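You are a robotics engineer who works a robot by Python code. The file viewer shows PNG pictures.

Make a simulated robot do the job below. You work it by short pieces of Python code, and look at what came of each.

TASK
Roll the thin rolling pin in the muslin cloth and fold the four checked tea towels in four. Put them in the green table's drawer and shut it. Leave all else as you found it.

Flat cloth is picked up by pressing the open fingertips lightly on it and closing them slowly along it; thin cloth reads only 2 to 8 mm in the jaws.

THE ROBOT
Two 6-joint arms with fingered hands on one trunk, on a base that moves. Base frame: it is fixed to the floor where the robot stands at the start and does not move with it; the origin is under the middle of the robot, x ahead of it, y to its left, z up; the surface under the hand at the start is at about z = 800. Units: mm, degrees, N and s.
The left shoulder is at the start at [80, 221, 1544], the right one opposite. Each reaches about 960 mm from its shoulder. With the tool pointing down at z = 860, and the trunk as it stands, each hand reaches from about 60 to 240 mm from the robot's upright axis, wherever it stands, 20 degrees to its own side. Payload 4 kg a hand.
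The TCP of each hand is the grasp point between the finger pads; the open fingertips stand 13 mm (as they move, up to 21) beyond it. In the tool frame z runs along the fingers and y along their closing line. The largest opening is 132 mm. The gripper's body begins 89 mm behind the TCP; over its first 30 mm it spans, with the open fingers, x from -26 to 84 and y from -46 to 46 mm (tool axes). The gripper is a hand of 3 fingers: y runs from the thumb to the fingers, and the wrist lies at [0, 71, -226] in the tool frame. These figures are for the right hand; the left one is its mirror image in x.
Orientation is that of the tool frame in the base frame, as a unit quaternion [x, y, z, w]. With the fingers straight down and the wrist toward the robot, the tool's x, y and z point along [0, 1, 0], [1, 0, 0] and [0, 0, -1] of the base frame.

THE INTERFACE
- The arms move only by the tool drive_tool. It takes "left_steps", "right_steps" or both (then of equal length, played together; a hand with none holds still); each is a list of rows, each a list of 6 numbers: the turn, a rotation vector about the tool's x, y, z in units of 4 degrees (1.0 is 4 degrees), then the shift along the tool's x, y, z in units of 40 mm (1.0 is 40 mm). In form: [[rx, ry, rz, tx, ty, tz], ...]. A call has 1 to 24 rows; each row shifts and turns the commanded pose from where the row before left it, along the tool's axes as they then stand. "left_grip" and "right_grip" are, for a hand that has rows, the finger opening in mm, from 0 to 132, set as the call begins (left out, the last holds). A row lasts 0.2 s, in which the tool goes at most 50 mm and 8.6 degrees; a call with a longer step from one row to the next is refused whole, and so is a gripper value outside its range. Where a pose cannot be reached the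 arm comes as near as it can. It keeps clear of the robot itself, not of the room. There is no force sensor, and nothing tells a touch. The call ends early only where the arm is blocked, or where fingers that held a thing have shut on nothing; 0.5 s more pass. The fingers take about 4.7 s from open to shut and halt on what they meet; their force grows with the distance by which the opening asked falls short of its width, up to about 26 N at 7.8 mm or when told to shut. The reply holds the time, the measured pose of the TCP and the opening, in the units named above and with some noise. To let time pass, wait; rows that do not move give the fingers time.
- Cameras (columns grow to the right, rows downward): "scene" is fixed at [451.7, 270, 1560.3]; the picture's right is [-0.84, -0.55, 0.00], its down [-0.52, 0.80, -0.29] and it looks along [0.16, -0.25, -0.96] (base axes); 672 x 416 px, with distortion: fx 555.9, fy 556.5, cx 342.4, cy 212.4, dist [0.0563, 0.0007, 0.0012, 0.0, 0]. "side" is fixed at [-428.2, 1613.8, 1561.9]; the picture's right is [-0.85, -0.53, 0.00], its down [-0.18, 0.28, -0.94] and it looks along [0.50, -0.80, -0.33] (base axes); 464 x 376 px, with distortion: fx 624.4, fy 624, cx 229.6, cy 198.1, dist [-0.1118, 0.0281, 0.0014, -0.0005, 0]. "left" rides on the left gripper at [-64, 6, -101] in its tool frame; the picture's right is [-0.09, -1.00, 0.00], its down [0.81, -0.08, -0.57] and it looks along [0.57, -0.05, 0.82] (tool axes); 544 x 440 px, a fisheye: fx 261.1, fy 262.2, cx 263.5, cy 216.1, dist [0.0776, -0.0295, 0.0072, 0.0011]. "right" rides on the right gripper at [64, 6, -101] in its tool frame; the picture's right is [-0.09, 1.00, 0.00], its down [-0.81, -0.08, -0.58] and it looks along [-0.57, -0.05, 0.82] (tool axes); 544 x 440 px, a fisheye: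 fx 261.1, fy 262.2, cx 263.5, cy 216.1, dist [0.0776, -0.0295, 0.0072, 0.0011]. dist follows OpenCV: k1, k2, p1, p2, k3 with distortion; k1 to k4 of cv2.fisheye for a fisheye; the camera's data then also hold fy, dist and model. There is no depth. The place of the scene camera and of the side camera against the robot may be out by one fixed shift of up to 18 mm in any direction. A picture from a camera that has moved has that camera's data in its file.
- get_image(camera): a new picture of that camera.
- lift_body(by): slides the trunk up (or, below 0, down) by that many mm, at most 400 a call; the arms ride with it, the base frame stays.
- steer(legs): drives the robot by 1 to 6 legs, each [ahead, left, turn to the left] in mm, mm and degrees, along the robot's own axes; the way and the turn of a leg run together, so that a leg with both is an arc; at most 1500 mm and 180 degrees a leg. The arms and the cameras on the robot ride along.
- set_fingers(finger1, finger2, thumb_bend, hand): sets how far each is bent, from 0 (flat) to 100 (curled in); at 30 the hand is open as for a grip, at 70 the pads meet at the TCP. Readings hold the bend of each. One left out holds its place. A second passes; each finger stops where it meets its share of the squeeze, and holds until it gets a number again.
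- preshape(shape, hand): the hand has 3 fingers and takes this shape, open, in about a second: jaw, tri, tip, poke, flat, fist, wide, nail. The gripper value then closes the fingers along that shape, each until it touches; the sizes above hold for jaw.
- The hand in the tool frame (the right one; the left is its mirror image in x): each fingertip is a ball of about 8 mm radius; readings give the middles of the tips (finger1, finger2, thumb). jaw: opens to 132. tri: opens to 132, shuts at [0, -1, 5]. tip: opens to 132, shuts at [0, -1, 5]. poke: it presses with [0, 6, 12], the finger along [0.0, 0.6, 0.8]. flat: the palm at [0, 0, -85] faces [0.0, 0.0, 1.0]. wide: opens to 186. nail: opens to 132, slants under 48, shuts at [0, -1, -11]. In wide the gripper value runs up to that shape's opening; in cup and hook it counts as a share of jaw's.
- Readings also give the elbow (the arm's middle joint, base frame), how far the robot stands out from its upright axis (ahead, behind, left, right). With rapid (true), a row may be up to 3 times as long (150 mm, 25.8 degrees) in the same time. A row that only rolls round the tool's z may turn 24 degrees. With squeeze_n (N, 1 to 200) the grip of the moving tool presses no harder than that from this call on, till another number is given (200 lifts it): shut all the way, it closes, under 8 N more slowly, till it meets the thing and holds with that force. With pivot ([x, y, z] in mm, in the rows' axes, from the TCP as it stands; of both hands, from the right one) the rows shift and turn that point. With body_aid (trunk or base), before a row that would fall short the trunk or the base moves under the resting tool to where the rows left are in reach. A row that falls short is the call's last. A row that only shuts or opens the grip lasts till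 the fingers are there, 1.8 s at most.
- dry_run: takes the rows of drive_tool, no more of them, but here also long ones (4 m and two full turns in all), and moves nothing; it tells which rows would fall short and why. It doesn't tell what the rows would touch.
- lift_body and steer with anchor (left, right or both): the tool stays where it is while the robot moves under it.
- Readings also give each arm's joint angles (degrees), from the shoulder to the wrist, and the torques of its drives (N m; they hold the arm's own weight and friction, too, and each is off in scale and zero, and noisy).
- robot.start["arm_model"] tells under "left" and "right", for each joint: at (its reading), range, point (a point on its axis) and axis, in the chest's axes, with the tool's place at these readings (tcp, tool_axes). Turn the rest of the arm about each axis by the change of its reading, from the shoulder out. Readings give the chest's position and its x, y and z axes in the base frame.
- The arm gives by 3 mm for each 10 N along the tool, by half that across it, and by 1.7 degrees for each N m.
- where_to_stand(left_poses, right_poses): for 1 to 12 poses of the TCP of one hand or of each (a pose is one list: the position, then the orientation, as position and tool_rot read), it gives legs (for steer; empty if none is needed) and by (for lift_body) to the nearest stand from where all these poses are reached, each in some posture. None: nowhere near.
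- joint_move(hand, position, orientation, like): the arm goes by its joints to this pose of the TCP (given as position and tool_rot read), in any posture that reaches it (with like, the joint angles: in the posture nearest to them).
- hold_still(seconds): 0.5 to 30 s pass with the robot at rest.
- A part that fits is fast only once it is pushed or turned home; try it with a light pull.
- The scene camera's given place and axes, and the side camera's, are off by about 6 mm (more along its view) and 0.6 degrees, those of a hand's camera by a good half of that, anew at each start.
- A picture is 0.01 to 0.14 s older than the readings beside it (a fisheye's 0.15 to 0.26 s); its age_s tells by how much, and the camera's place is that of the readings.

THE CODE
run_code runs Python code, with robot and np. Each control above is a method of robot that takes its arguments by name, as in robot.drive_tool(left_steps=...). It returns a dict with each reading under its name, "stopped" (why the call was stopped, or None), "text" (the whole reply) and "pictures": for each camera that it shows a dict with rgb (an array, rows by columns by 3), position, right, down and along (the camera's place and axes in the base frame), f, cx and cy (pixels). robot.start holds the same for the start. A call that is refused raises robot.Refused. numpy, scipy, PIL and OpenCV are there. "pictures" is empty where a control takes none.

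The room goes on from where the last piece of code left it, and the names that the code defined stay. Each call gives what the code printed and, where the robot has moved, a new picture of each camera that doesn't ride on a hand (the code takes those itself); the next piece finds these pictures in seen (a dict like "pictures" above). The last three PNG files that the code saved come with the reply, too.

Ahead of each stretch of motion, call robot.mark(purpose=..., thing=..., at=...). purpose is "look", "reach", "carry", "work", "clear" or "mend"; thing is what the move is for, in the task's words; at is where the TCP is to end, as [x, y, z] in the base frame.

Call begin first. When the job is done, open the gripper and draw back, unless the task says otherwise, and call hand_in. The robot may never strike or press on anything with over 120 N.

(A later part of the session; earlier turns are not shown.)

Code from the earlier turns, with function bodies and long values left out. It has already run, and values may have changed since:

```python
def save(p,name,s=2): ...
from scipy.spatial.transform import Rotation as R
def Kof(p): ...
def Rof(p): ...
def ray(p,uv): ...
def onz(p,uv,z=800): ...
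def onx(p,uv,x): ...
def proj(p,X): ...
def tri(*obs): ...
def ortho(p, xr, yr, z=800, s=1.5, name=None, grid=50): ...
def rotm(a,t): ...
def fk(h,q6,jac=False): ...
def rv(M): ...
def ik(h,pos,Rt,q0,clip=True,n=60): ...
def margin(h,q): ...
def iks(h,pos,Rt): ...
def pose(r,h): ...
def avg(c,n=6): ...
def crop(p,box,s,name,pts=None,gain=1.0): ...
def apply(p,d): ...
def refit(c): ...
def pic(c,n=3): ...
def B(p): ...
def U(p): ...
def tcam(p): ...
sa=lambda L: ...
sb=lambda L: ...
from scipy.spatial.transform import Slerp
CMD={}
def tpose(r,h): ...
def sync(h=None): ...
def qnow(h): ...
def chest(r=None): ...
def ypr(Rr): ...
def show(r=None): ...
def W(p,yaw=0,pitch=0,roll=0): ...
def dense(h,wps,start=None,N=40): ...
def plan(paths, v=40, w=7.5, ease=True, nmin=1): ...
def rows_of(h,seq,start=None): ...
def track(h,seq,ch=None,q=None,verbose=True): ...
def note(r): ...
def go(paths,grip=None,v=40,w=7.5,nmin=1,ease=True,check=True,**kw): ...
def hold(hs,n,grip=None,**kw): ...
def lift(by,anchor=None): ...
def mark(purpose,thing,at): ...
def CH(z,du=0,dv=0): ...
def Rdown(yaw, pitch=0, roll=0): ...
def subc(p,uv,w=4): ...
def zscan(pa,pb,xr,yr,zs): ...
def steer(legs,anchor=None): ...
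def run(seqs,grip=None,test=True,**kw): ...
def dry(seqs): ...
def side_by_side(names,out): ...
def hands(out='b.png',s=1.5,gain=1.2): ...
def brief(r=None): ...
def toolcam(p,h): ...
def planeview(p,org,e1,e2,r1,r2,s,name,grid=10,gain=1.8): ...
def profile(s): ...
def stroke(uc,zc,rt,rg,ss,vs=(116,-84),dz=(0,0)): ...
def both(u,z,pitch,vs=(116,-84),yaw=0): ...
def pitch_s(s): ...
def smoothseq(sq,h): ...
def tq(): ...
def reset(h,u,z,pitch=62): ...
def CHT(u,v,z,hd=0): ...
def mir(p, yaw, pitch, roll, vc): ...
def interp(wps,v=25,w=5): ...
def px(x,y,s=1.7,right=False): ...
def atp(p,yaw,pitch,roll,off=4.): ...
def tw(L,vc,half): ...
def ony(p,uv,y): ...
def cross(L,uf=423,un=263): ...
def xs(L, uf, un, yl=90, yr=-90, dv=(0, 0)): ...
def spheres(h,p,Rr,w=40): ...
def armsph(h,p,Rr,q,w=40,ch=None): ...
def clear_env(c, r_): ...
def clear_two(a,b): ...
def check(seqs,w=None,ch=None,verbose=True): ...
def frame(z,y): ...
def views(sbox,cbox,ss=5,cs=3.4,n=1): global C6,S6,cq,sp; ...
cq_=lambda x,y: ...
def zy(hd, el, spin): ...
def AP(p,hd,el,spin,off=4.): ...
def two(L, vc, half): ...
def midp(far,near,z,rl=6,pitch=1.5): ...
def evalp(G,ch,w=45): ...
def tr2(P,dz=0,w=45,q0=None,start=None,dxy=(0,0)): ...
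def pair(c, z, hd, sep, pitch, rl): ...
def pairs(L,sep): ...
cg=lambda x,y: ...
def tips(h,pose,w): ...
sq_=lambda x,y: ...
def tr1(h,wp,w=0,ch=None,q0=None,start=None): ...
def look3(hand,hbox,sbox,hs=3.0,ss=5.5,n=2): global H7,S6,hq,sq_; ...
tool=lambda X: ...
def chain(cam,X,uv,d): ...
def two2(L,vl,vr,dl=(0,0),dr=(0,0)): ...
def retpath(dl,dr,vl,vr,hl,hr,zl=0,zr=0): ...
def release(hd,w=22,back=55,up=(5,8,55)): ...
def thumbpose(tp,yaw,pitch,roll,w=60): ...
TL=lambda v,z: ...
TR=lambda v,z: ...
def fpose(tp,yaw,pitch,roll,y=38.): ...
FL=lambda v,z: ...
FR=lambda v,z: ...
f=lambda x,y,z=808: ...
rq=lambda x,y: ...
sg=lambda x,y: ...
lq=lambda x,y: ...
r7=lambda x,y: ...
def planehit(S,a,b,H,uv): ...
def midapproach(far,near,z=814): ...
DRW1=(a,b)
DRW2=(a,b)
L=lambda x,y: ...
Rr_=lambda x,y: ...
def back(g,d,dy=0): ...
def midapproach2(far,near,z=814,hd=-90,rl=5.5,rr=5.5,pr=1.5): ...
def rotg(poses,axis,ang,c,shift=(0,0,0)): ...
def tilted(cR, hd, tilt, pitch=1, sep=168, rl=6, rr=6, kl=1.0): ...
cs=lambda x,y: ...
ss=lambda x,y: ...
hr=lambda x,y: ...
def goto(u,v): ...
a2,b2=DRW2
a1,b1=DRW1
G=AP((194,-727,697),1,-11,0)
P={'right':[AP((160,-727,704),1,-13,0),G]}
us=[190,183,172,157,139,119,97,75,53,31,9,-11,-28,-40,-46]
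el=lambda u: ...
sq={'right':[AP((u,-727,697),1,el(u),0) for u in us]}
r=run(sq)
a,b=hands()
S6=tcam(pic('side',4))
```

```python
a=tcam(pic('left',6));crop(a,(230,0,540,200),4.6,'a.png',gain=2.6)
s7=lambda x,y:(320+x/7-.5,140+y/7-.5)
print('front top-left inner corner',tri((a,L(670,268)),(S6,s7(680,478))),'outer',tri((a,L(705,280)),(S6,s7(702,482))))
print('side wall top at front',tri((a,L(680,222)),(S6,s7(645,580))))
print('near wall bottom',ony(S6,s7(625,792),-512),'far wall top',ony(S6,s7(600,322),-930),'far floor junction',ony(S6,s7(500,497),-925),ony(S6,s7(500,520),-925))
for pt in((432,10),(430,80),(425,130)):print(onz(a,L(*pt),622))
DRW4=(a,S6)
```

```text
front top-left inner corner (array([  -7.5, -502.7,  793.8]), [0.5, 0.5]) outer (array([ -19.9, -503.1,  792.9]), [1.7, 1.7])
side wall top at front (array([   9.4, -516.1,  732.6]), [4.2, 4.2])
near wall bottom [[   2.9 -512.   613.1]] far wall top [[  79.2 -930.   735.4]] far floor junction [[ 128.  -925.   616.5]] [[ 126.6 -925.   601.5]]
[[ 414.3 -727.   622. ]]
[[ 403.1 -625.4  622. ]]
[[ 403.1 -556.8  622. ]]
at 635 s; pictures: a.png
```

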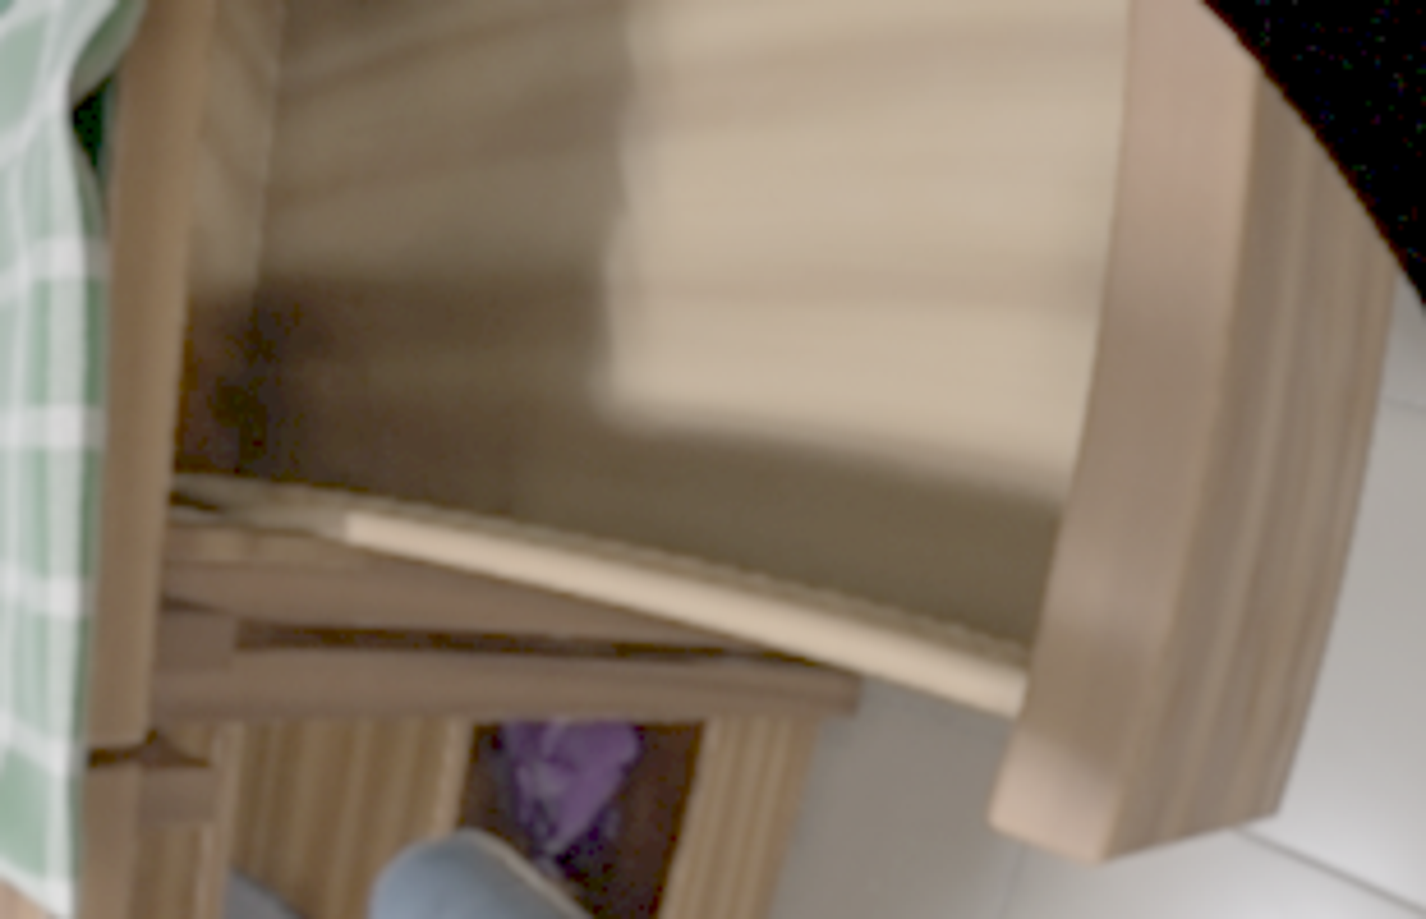

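```python
h4=lambda x,y:(230+x/4.6-.5,y/4.6-.5)
for nm,pt in(('top outer',(1103,862)),('top inner',(990,825)),('bottom outer',(1277,815))):
    print(nm,ony(a,h4(*pt),-500),ony(a,h4(*pt),-497),onx(a,h4(*pt),-20))
print('cam',a['position'])
print('right cam: top edge',onx(b,Rr_(1450,100),-20),onx(b,Rr_(1420,330),-20),'bottom',onx(b,Rr_(1143,512),-20),onx(b,Rr_(975,100),-20))
print('bar', onx(b,Rr_(1197,150),-51),onx(b,Rr_(1222,400),-51))
for nm,pt in(('top outer',(702,482)),('top inner',(680,478)),('bot outer',(657,812)),('bot inner',(626,808)),('wall top',(645,580))):print(nm,ony(S6,s7(*pt),-500))
print('far top',ony(S6,s7(750,272),-943))
for z in(735,745,755,765):print(z,onz(a,h4(1025,690),z),onz(a,h4(350,528),z))
```

```text
top outer [[ -17.3 -500.   775.7]] [[ -12.9 -497.   757.5]] [[ -20.  -501.8  786.8]]
top inner [[  -2.8 -500.   781.4]] [[   3.2 -497.   763.8]] [[ -20.  -508.6  831.7]]
bottom outer [[ -16.9 -500.   617.9]] [[ -12.4 -497.   582.4]] [[ -20.  -502.1  642.9]]
cam [ -57.5 -527.3  941.4]
right cam: top edge [[ -20.  -668.8  762.2]] [[ -20.  -745.8  763.9]] bottom [[ -20.  -934.6  610.5]] [[ -20.  -652.8  594.6]]
bar [[ -51.  -679.5  698.2]] [[ -51.  -761.1  697.3]]
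top outer [[ -18.4 -500.   794.4]]
top inner [[  -7.3 -500.   794.9]]
bot outer [[ -15.4 -500.   609.9]]
bot inner [[   0.6 -500.   609.4]]
wall top [[   4.3 -500.   737.3]]
far top [[  -4.8 -943.   774.3]]
735 [[  13.3 -515.   735. ]] [[ 188.2 -514.8  735. ]]
745 [[   9.9 -515.6  745. ]] [[ 176.3 -515.4  745. ]]
755 [[   6.5 -516.2  755. ]] [[ 164.4 -516.   755. ]]
765 [[   3.  -516.8  765. ]] [[ 152.5 -516.6  765. ]]
at 635 s; pictures: none, as the robot has not moved
```

```python
mark('work',"green table's drawer",(-150,-727,697))
def pullto(us):
    r=run({'right':[AP((u,-727,697),1,el(u),0) for u in us]},test=False)
    lag=tpose(r,'right')[0][0]-CMD['right'][0][0];print(us[-1],'lag',round(lag,1),r['right_width'],r['right_joint torques']);return lag
lag=pullto([-54,-66,-78,-89,-97])
u=-97
while lag<8.5 and u>-150:
    lag=pullto([u-9,u-18]);u-=18
a,b=hands();S6=tcam(pic('side',4));crop(S6,(320,140,464,290),7,'c.png',gain=1.7)
```

```text
-97 lag 5.2 0.0 [0.27, -3.9, -0.26, 7.22, -1.09, -0.71, 0.54]
-115 lag 5.2 0.0 [0.08, -3.81, -0.69, 6.67, -1.03, -0.72, 0.61]
-133 lag 4.5 0.0 [-0.28, -4.7, -0.62, 7.63, -0.69, -0.69, 0.41]
-151 lag 4.5 0.0 [-0.15, -3.89, -1.17, 6.37, -0.51, -0.72, 0.48]
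at 639 s; pictures: scene, side, b.png, c.png
```

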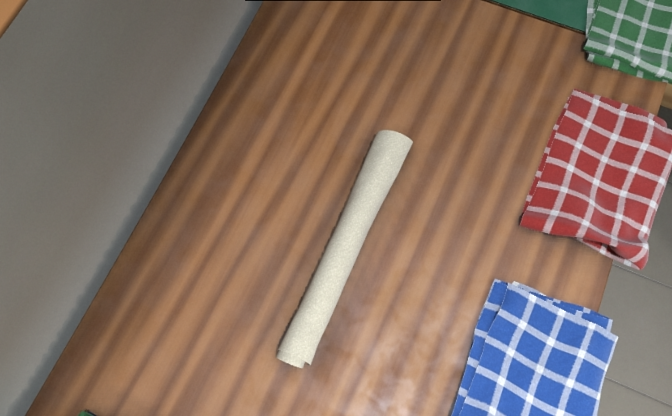

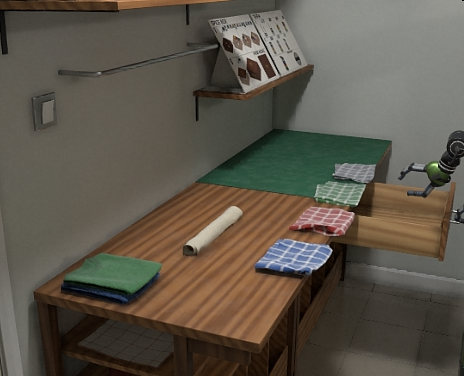

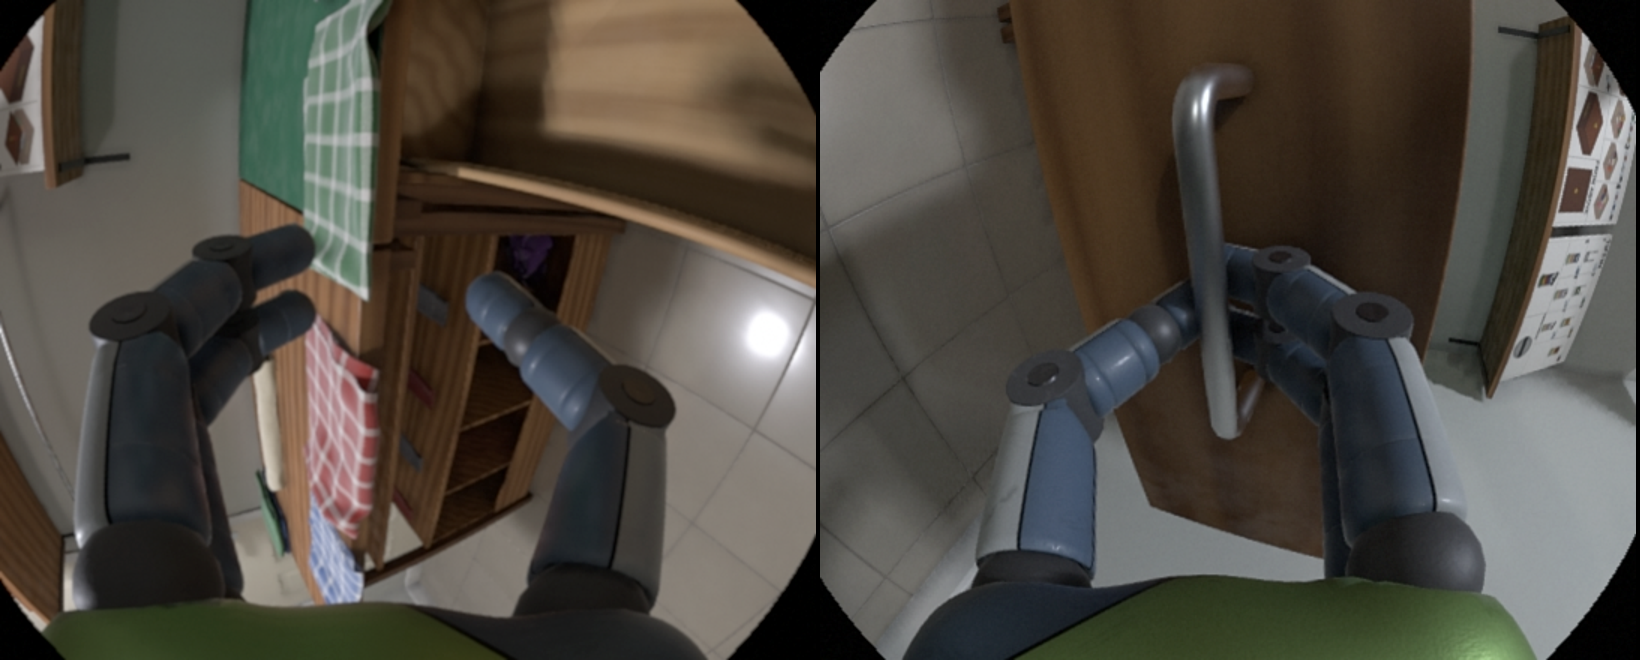

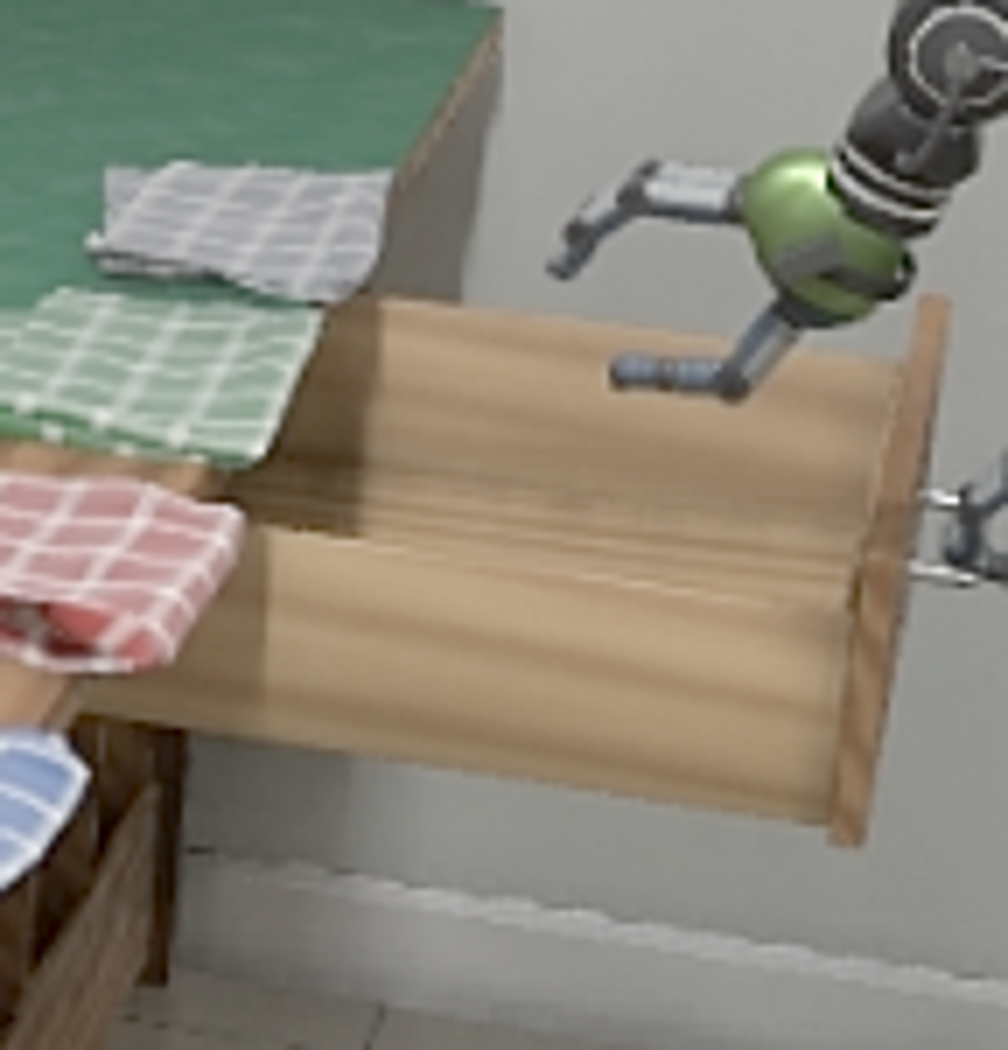

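```python
a=tcam(pic('left',6));crop(a,(250,0,400,130),7,'a.png',gain=3)
for z in(610,620,630):
    print(z,onz(DRW4[0],h4(268,150),z),onz(a,L(484,55),z),onz(DRW4[0],h4(283,20),z),onz(a,L(488,10),z))
for pt in((700,520),(600,508),(420,485)):print(ony(S6,s7(*pt),-923))
print(ony(S6,s7(847,603),-511),ony(S6,s7(830,825),-511),ony(S6,s7(897,360),-923))
```

```text
610 [[ 423.3 -675.2  610. ]] [[ 314.9 -652.6  610. ]] [[ 421.4 -738.1  610. ]] [[ 315.7 -710.1  610. ]]
620 [[ 408.8 -670.7  620. ]] [[ 303.6 -648.8  620. ]] [[ 406.9 -731.8  620. ]] [[ 304.4 -704.6  620. ]]
630 [[ 394.3 -666.3  630. ]] [[ 292.4 -645.1  630. ]] [[ 392.5 -725.4  630. ]] [[ 293.1 -699.   630. ]]
[[   6.6 -923.   620.1]]
[[  66.8 -923.   619. ]]
[[ 177.3 -923.   617.9]]
[[ -96.5 -511.   736.2]] [[-102.7 -511.   612.9]] [[ -96.5 -923.   737.2]]
at 639 s; pictures: a.png
```

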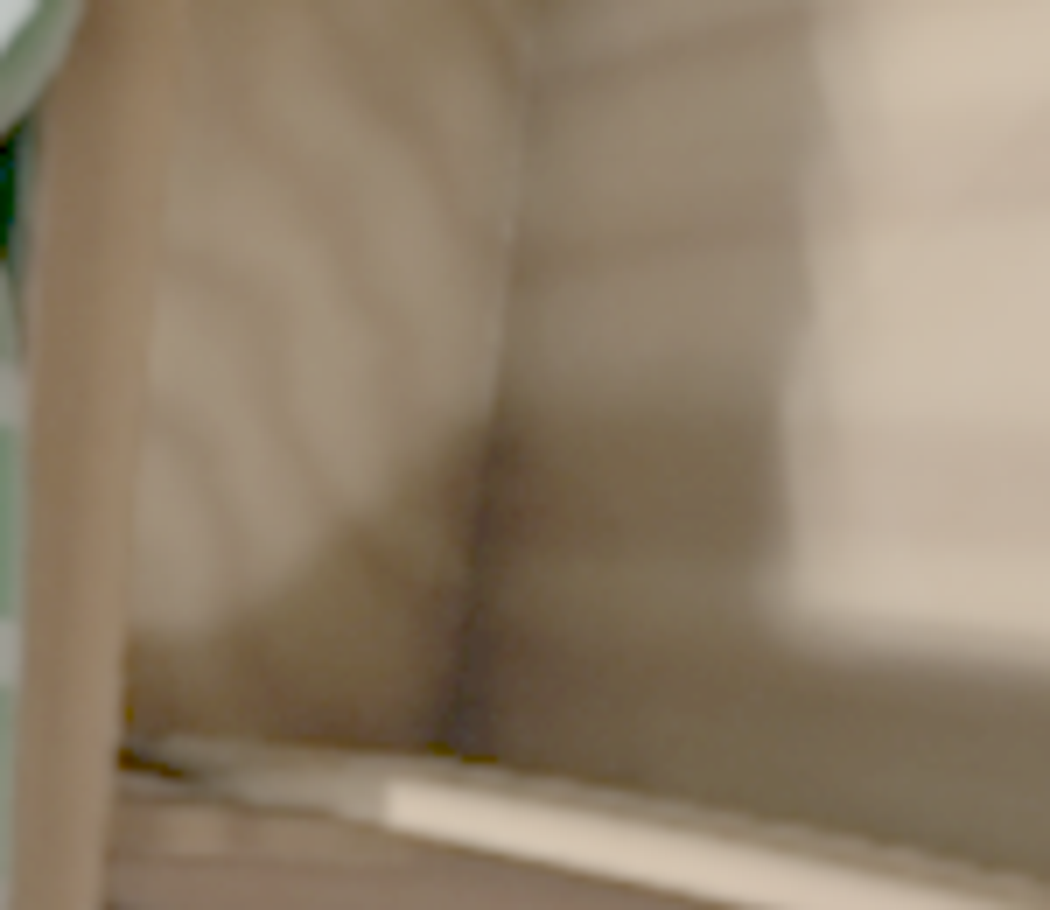

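```python
DU=-106 # inner face of the drawer's front
def clear_env(c,r_):
    def box(lo,hi):
        d=np.linalg.norm(np.maximum(0,np.maximum(np.array(lo)-c,c-np.array(hi))),axis=1);return (d-r_).min()
    return min(box((216,-1440,765),(845,-447,802)),box((222,-447,600),(845,545,802)),box((222,-497,0),(845,-447,802)),box((845,-2000,0),(1000,2000,2500)),box((560,-450,1480),(845,520,1520)),box((735,-420,1320),(845,350,1340)),box((640,-1440,1100),(845,-470,1440)),
      box((DU-18,-945,608),(DU,-498,766)),box((DU,-519,612),(DU+410,-511,738)),box((DU,-931,612),(DU+410,-923,738)),box((DU,-931,612),(DU+410,-511,620)),box((DU+410,-931,612),(DU+418,-511,738)))
mark('clear',"green table's drawer",(-195,-727,705))
hold(['right'],1,{'right':26})
pre=pair((150,-523),832,0,166,68,10)
l0=CMD['left']
P={'right':[AP((-186,-727,704),1,-24,0),AP((-192,-712,790),2,-26,0),AP((-100,-670,868),5,-26,0),AP((40,-625,865),8,-24,0),pre['right']]}
sq=plan(P,36,8,True,1);n=len(sq['right'])
sl=plan({'left':[pre['left']]},40,8,True,8)['left'];sq['left']=[l0]*(n-len(sl))+sl
check(sq,{'left':48,'right':30});print(n,dry(sq))
mark('reach','green checked tea towel',pre['right'][0])
run({h:sq[h][:4] for h in sq});run({h:sq[h][4:] for h in sq},{'right':48})
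a,b=hands()
```

```text
{'left': {'err': 0.3, 'marg': 27, 'step': 4, 'env': 70, 'qend': [8, -1, 95, 12, -68, -18]}, 'right': {'err': 0.0, 'marg': 24, 'step': 8, 'env': 28, 'qend': [-33, 10, 82, -9, -65, 27]}, 'two': 32}
16 []
at 646 s; pictures: scene, side, b.png
```

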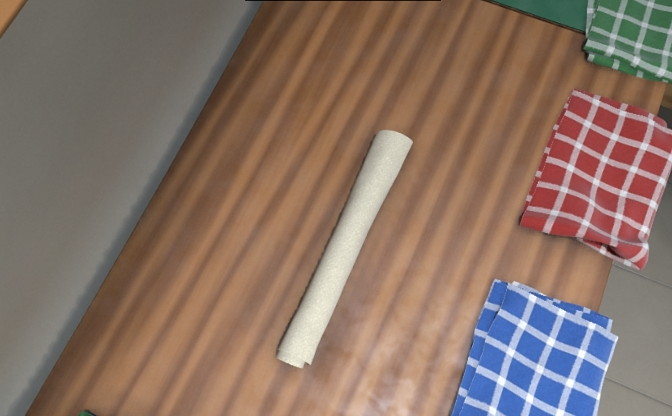

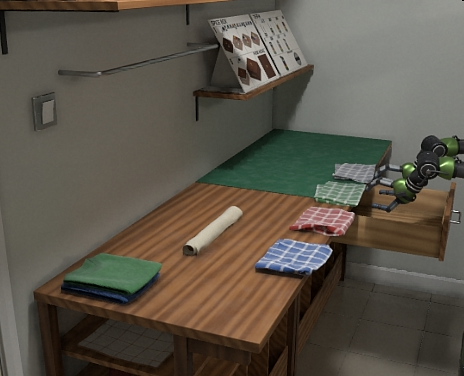

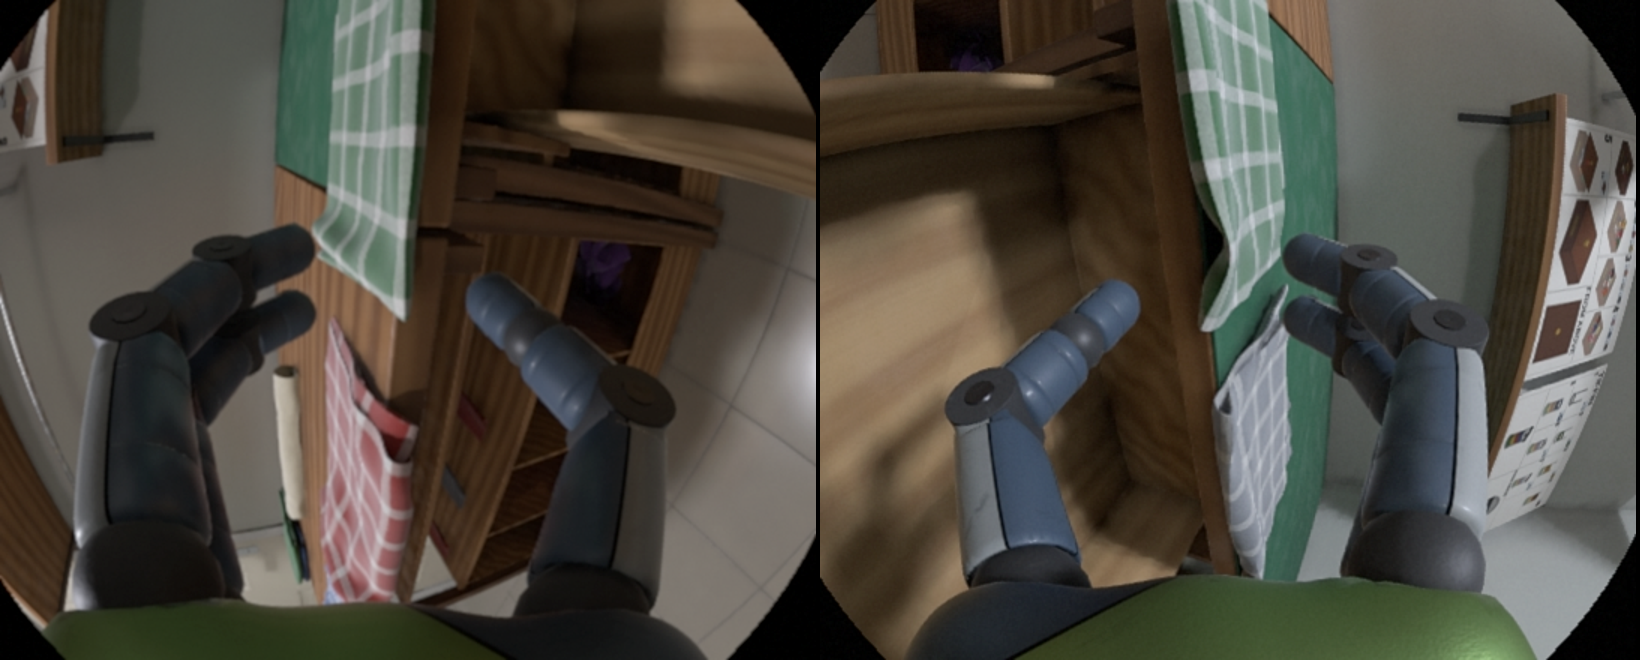

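```python
a=tcam(pic('left',4));b=tcam(pic('right',4));a4=DRW4[0];a2=DRW2[0]
print('left corner',tri((a,L(404,320)),(a4,L(367,296))))
print('right corner',tri((b,Rr_(1207,331)),(a2,L(445,375)),(DRW1[0],L(462,487))))
print('table edge',onz(b,Rr_(1201,200),802),onz(b,Rr_(1213,350),802),onz(b,Rr_(1222,480),802),onz(a,L(425,150),802),onz(a,L(433,30),802))
print('lower table edge',onx(b,Rr_(1162,200),216),onx(a,L(457,150),216))
crop(b,(220,60,330,250),6,'r.png',gain=2.2);crop(a,(200,60,310,250),6,'l.png',gain=2.2);side_by_side(['l.png','r.png'],'a.png')
crop(a2,(200,170,320,400),5,'c.png',gain=1.8)
```

```text
left corner (array([ 154.3, -432.6,  826. ]), [1.0, 1.0])
right corner (array([ 195.4, -643.5,  803.8]), [1.0, 0.7, 0.4])
table edge [[ 209.6 -583.5  802. ]] [[ 205.4 -659.   802. ]] [[ 198.  -747.8  802. ]] [[ 197.7 -488.1  802. ]] [[ 201.3 -539.9  802. ]]
lower table edge [[ 216.  -583.2  777.4]] [[ 216.  -490.1  775.4]]
at 646 s; pictures: a.png, c.png
```

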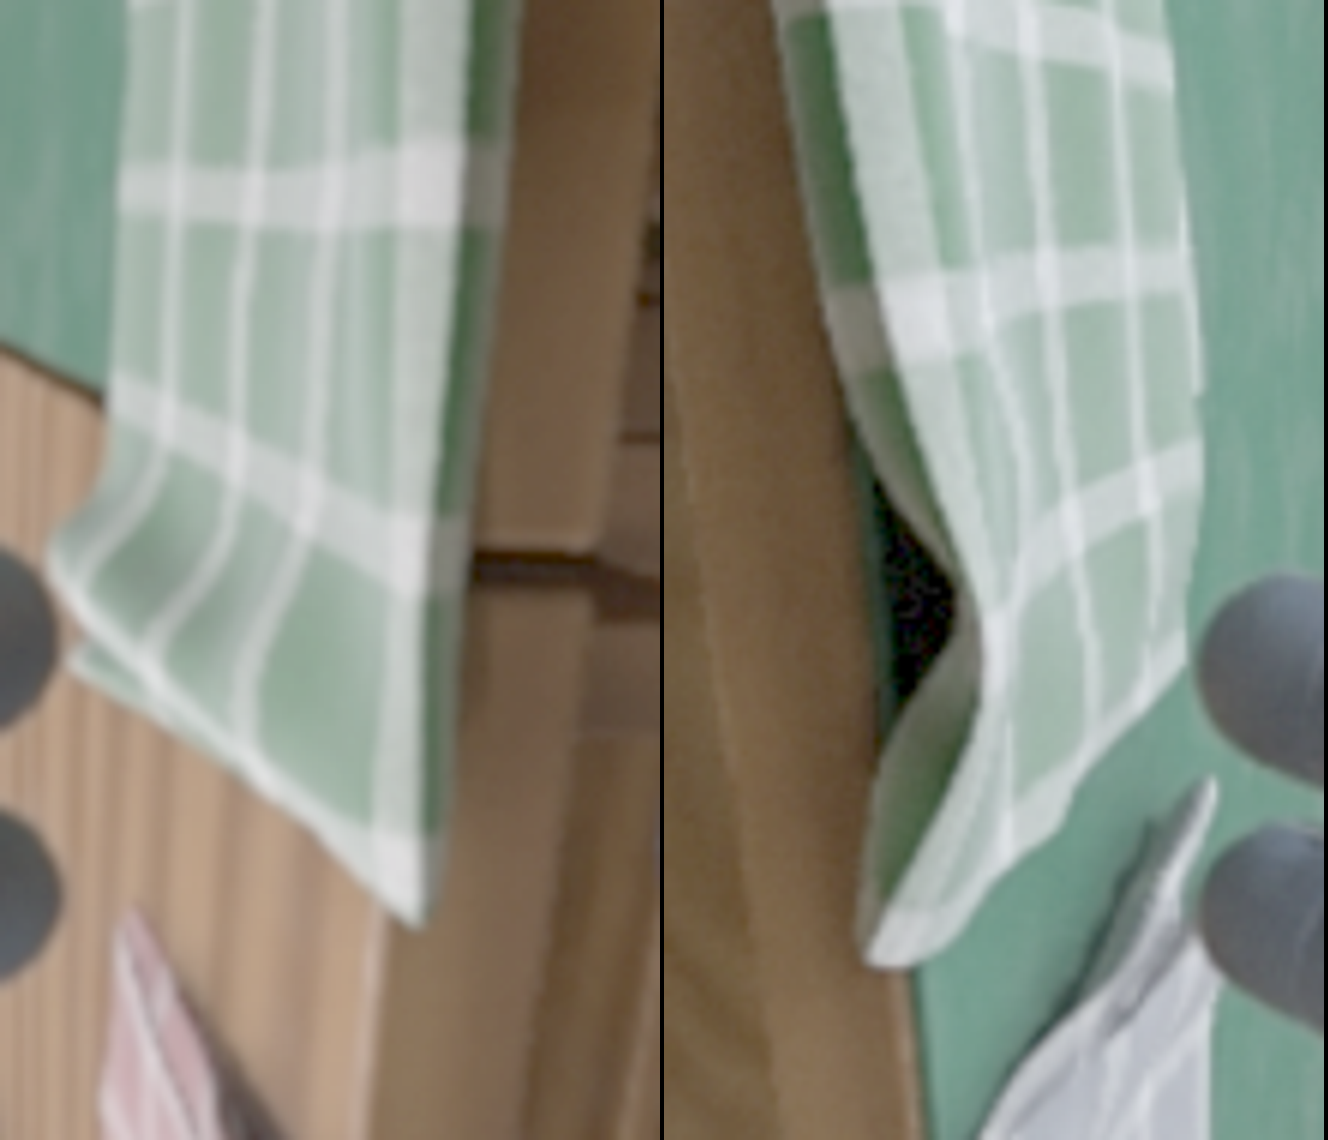

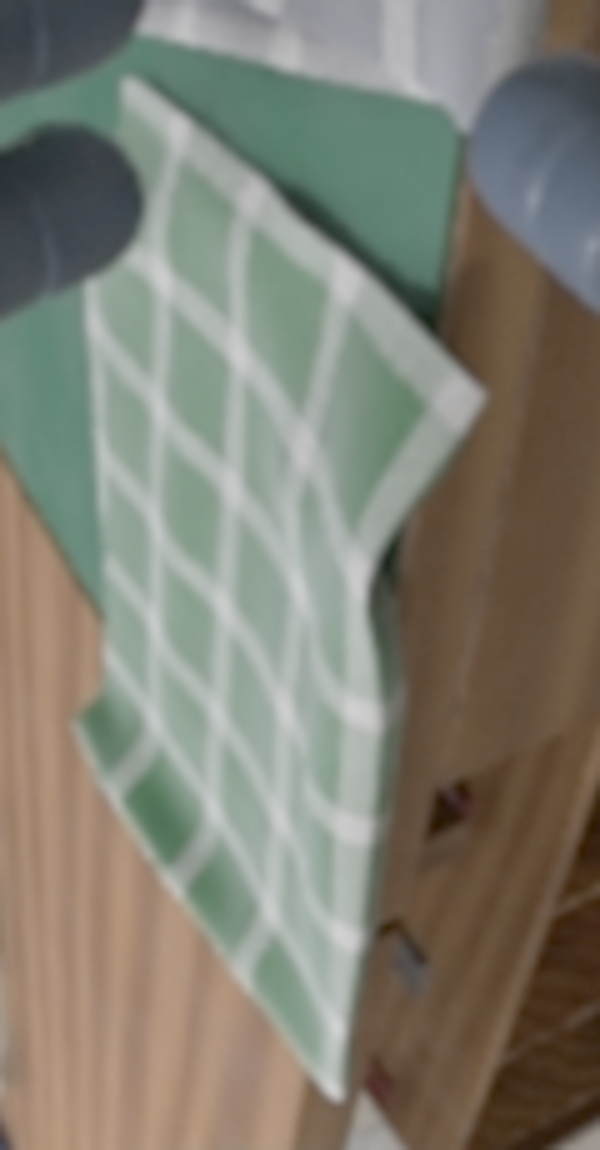

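```python
cb=lambda x,y:(220+(x-664)/6-.5,60+y/6-.5);ca=lambda x,y:(200+x/6-.5,60+y/6-.5);c2=lambda x,y:(200+x/5-.5,170+y/5-.5)
print('arch stripe',tri((b,cb(1000,620)),(a2,c2(360,575))))
print('next stripe',tri((b,cb(915,315)),(a2,c2(362,712))))
print('left corner',tri((a,ca(415,925)),(a2,c2(340,1100))),'left stripe',tri((a,ca(405,560)),(a2,c2(335,1030))))
for u in(200,210,220):print(u,'arch underside',onx(b,cb(960,590),u),'gap ends',onx(b,cb(870,470),u),onx(b,cb(880,750),u),'left underside',onx(a,ca(470,560),u))
print(b['position'],a['position'])
print('edge',tri((b,cb(918,1000)),(a2,c2(440,300))))
```

```text
arch stripe (array([ 204.3, -603.2,  818.1]), [0.1, 0.1])
next stripe (array([ 200.3, -568.8,  814.3]), [1.1, 1.1])
left corner (array([ 192.7, -412.3,  806.6]), [0.1, 0.1]) left stripe (array([ 193.6, -454.4,  812.1]), [0.5, 0.5])
200 arch underside [[ 200.  -598.7  815.6]] gap ends [[ 200.  -585.3  806.3]] [[ 200.  -617.5  803.8]] left underside [[ 200.  -453.2  800.7]]
210 arch underside [[ 210.  -601.1  811.3]] gap ends [[ 210.  -586.8  801.4]] [[ 210.  -621.1  798.8]] left underside [[ 210.  -451.1  795.6]]
220 arch underside [[ 220.  -603.4  807.1]] gap ends [[ 220.  -588.3  796.6]] [[ 220.  -624.7  793.9]] left underside [[ 220.  -448.9  790.6]]
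[  45.1 -562.2  881.1] [  44.4 -486.3  879.5]
edge (array([ 211.3, -655.4,  801.4]), [1.5, 1.5])
at 646 s; pictures: none, as the robot has not moved
```

```python
def cl(h,u,v,z,pitch=70,rl=10): return atp((u,v,z),0,pitch,-rl if h=='left' else rl)
P={'left':[cl('left',185,-440,818),cl('left',210,-440,818),cl('left',218,-440,821)],'right':[cl('right',190,-603,826),cl('right',214,-602,837),cl('right',228,-602,841)]}
sq=plan(P,14,7,True,1);check(sq,{'left':48,'right':48})
for h in P:print(tips(h,P[h][-1],48))
mark('reach','green checked tea towel',P['right'][-1][0])
run(sq);a,b=hands()
```

```text
{'left': {'err': 0.2, 'marg': 48, 'step': 3, 'env': 3, 'qend': [6, 9, 81, 12, -61, -18]}, 'right': {'err': 0.2, 'marg': 51, 'step': 3, 'env': 1, 'qend': [-29, 21, 68, -8, -59, 23]}, 'two': 31}
[[ 232. -428.  850.]
 [ 228. -452.  851.]
 [ 207. -440.  791.]
 [ 180. -436.  787.]
 [ 153. -431.  783.]]
[[ 238. -590.  871.]
 [ 242. -614.  870.]
 [ 217. -602.  811.]
 [ 190. -606.  807.]
 [ 163. -611.  803.]]
at 648 s; pictures: scene, side, b.png
```

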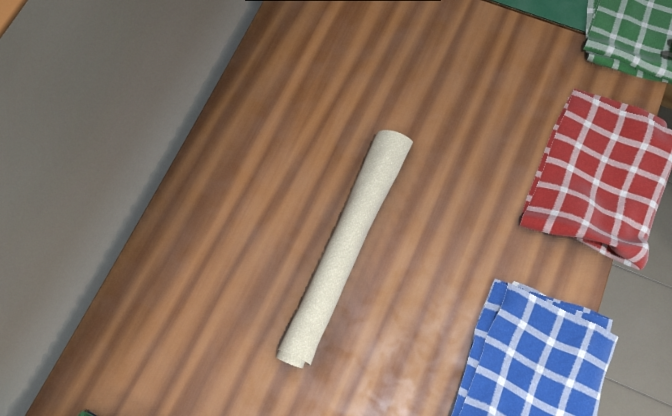

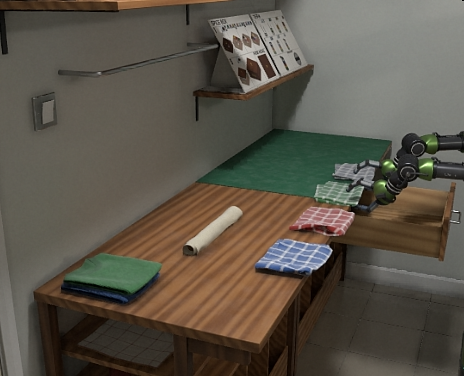

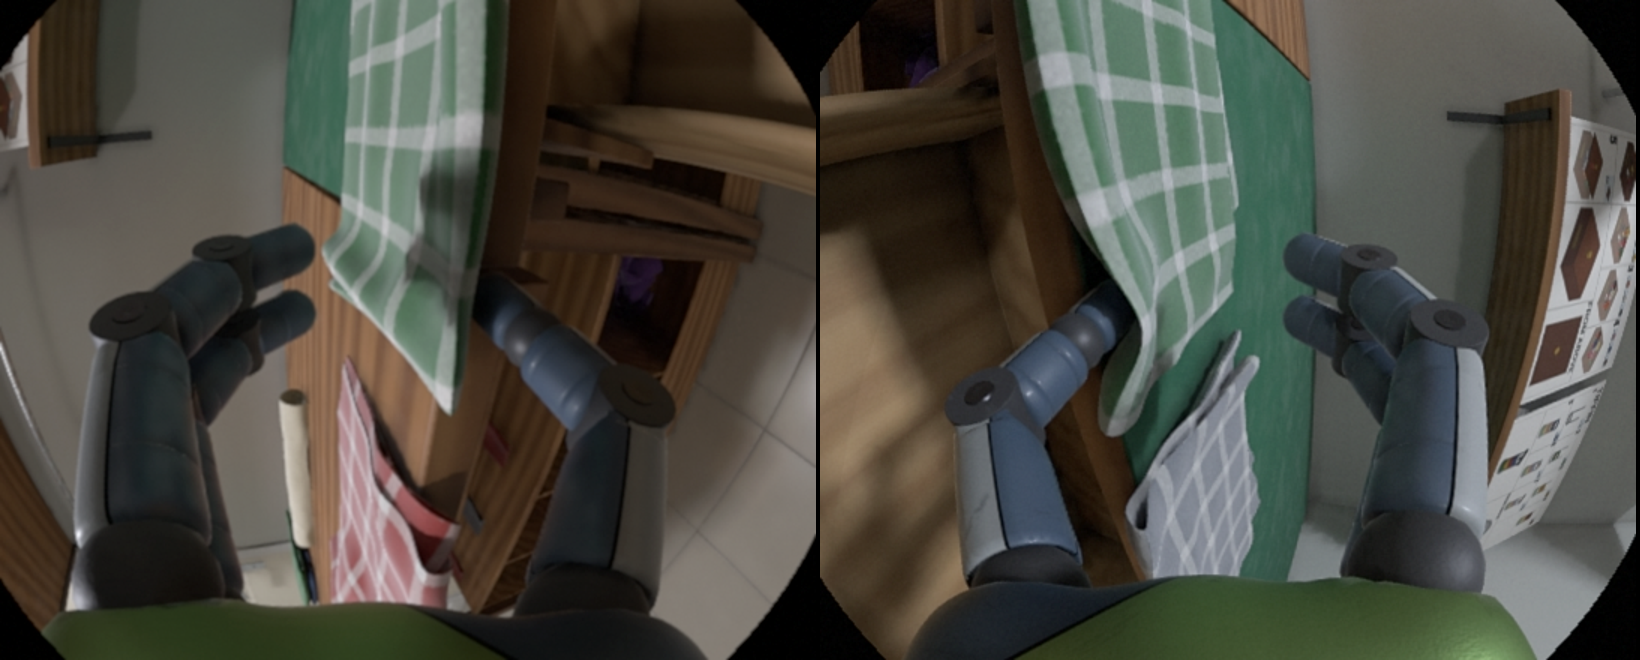

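```python
mark('work','green checked tea towel',CMD['right'][0])
r=hold(['left','right'],1,{'left':0,'right':0});print(r['left_width'],r['right_width'])
a,b=hands();S6=tcam(pic('side',4));crop(S6,(300,140,420,230),8,'c.png',gain=1.5)
```

```text
0.0 0.0
at 652 s; pictures: scene, side, b.png, c.png
```

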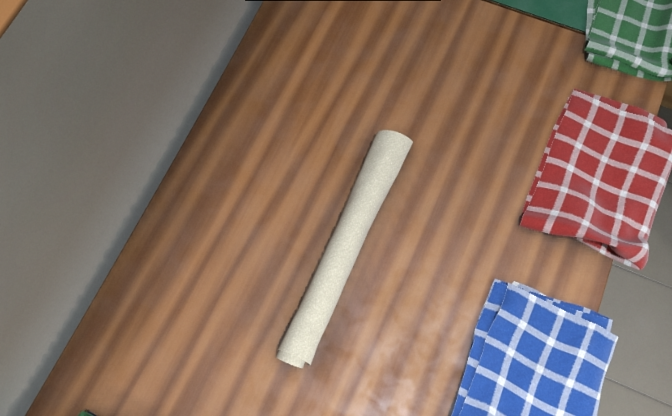

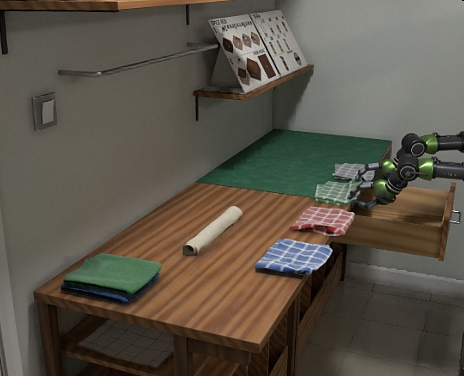

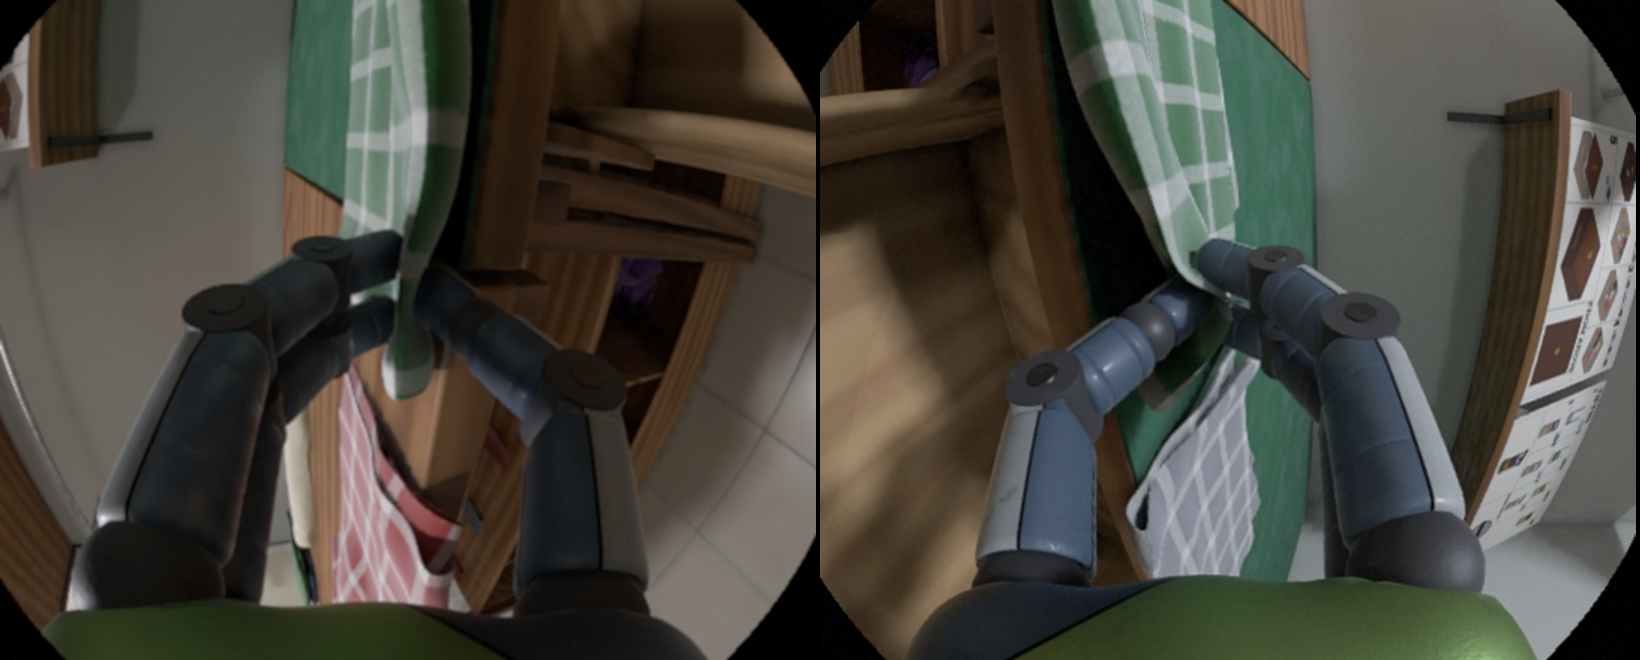

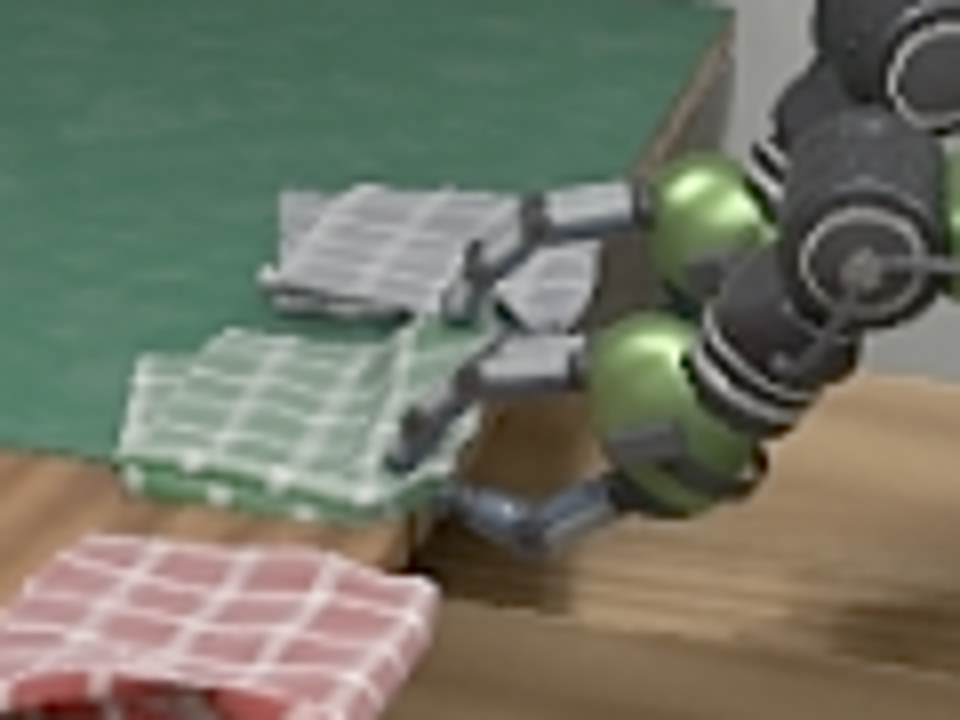

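```python
pinch=lambda g:g[0]+4*g[1][:,2]
def blend(A,Bp,t,cR=None):
    o={};Rs={h:Slerp([0,1],R.from_matrix([A[h][1],Bp[h][1]]))(t).as_matrix() for h in A}
    da=pinch(A['left'])-pinch(A['right']);db=pinch(Bp['left'])-pinch(Bp['right']);s=np.linalg.norm(da)*(1-t)+np.linalg.norm(db)*t
    da/=np.linalg.norm(da);db/=np.linalg.norm(db);om=np.arccos(np.clip(da@db,-1,1));d=(np.sin((1-t)*om)*da+np.sin(t*om)*db)/np.sin(om)
    pr=np.array(cR,float) if cR is not None else pinch(A['right'])*(1-t)+pinch(Bp['right'])*t
    return {'left':(pr+d*s-4*Rs['left'][:,2],Rs['left']),'right':(pr-4*Rs['right'][:,2],Rs['right'])}
sep=np.linalg.norm(pinch(CMD['left'])-pinch(CMD['right']));print(sep)
W1=pair((243,-522),900,0,162,68,10);W2=pair((240,-530),965,0,162,66,10)
for hd,u,vv,z,kl in((-73,55,-660,880,.85),(-65,70,-680,880,.85),(-73,70,-690,900,.9)):
    W4=tilted((u,vv,z),hd,76,4,161,kl=kl)
    X=[W1,blend(W2,W4,.12,(228,-610,950)),blend(W2,W4,.5,(140,(vv-610)/2,935)),W4]
    sq=plan({h:[x[h] for x in X] for h in('left','right')},30,7,True,1);check(sq,{'left':2,'right':2});print(dry(sq),len(sq['left']))
    print(np.round(track('right',sq['right'],None,verbose=False)[0][:,4]).astype(int))
```

```text
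163.53592877407706
{'left': {'err': 0.3, 'marg': 4, 'step': 7, 'env': 17, 'qend': [-44, 15, 106, -73, -111, -45]}, 'right': {'err': 0.2, 'marg': 38, 'step': 13, 'env': 27, 'qend': [-24, -15, 97, 91, -29, 0]}, 'two': 24}
[] 18
[-61 -65 -69 -72 -75 -77 -75 -72 -69 -64 -59 -54 -48 -43 -37 -33 -30 -29]
{'left': {'err': 15.6, 'marg': 0, 'step': 8, 'env': 17, 'qend': [-45, 21, 96, -75, -115, -39]}, 'right': {'err': 0.2, 'marg': 37, 'step': 10, 'env': 27, 'qend': [-13, -12, 94, 88, -48, 0]}, 'two': 24}
[('left hand would fall short', 'row 15, 17 (row 15: joint 5 at its end (1 is at the shoulder); short by 26.0 mm and 7.0 degrees; no clear posture reaches the last pose from here; it does with the base -71.0 mm ahead and 71.0 to the left; it does with the tool turned by [-20.0, 12.0, -19.0] degrees about the base axes; with body_aid the robot looks for a place from which the rows are in reach)')] 18
[-61 -65 -69 -72 -76 -78 -77 -75 -72 -69 -65 -61 -57 -54 -51 -49 -48 -48]
{'left': {'err': 0.3, 'marg': 4, 'step': 8, 'env': 17, 'qend': [-46, 19, 101, -76, -111, -42]}, 'right': {'err': 0.2, 'marg': 38, 'step': 11, 'env': 27, 'qend': [-17, -15, 100, 85, -36, 6]}, 'two': 21}
[] 18
[-61 -65 -69 -72 -75 -77 -75 -72 -69 -65 -60 -56 -51 -46 -42 -39 -37 -36]
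at 652 s; pictures: scene, side
```

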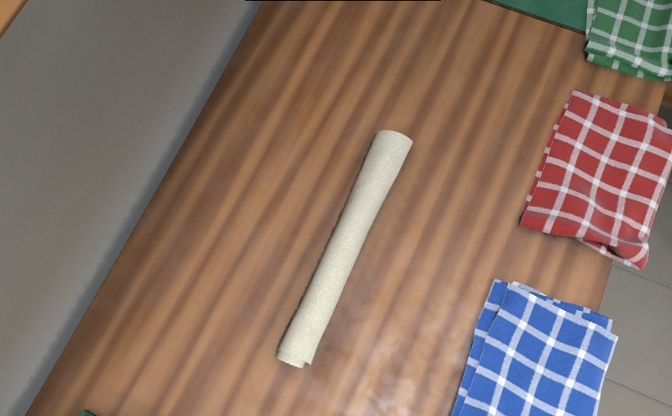

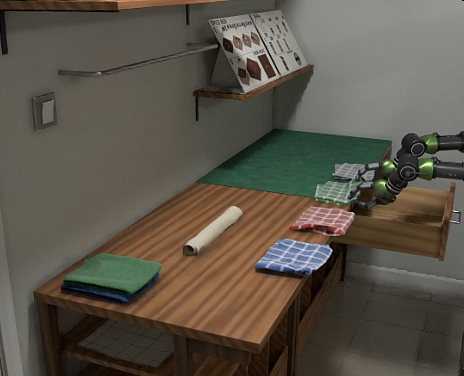

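```python
W4=tilted((62,-665,880),-75,76,4,161,kl=.9)
X=[W1,blend(W2,W4,.12,(228,-610,950)),blend(W2,W4,.5,(140,-637,935)),W4]
sq=plan({h:[x[h] for x in X] for h in('left','right')},30,7,True,1);check(sq,{'left':2,'right':2});print(dry(sq))
mark('carry','green checked tea towel',W4['right'][0])
k=6;run({h:sq[h][:k] for h in sq});REST={h:sq[h][k:] for h in sq};print(CMD['left'][0],CMD['right'][0])
a,b=hands();S6=tcam(pic('side',4));crop(S6,(290,110,410,220),8,'c.png',gain=1.5)
```

```text
{'left': {'err': 0.3, 'marg': 7, 'step': 7, 'env': 17, 'qend': [-45, 14, 105, -74, -108, -42]}, 'right': {'err': 0.2, 'marg': 38, 'step': 14, 'env': 27, 'qend': [-24, -14, 96, 91, -27, 0]}, 'two': 18}
[]
[ 231.7 -449.7  978.3] [ 225.1 -610.5  951.4]
at 656 s; pictures: scene, side, b.png, c.png
```

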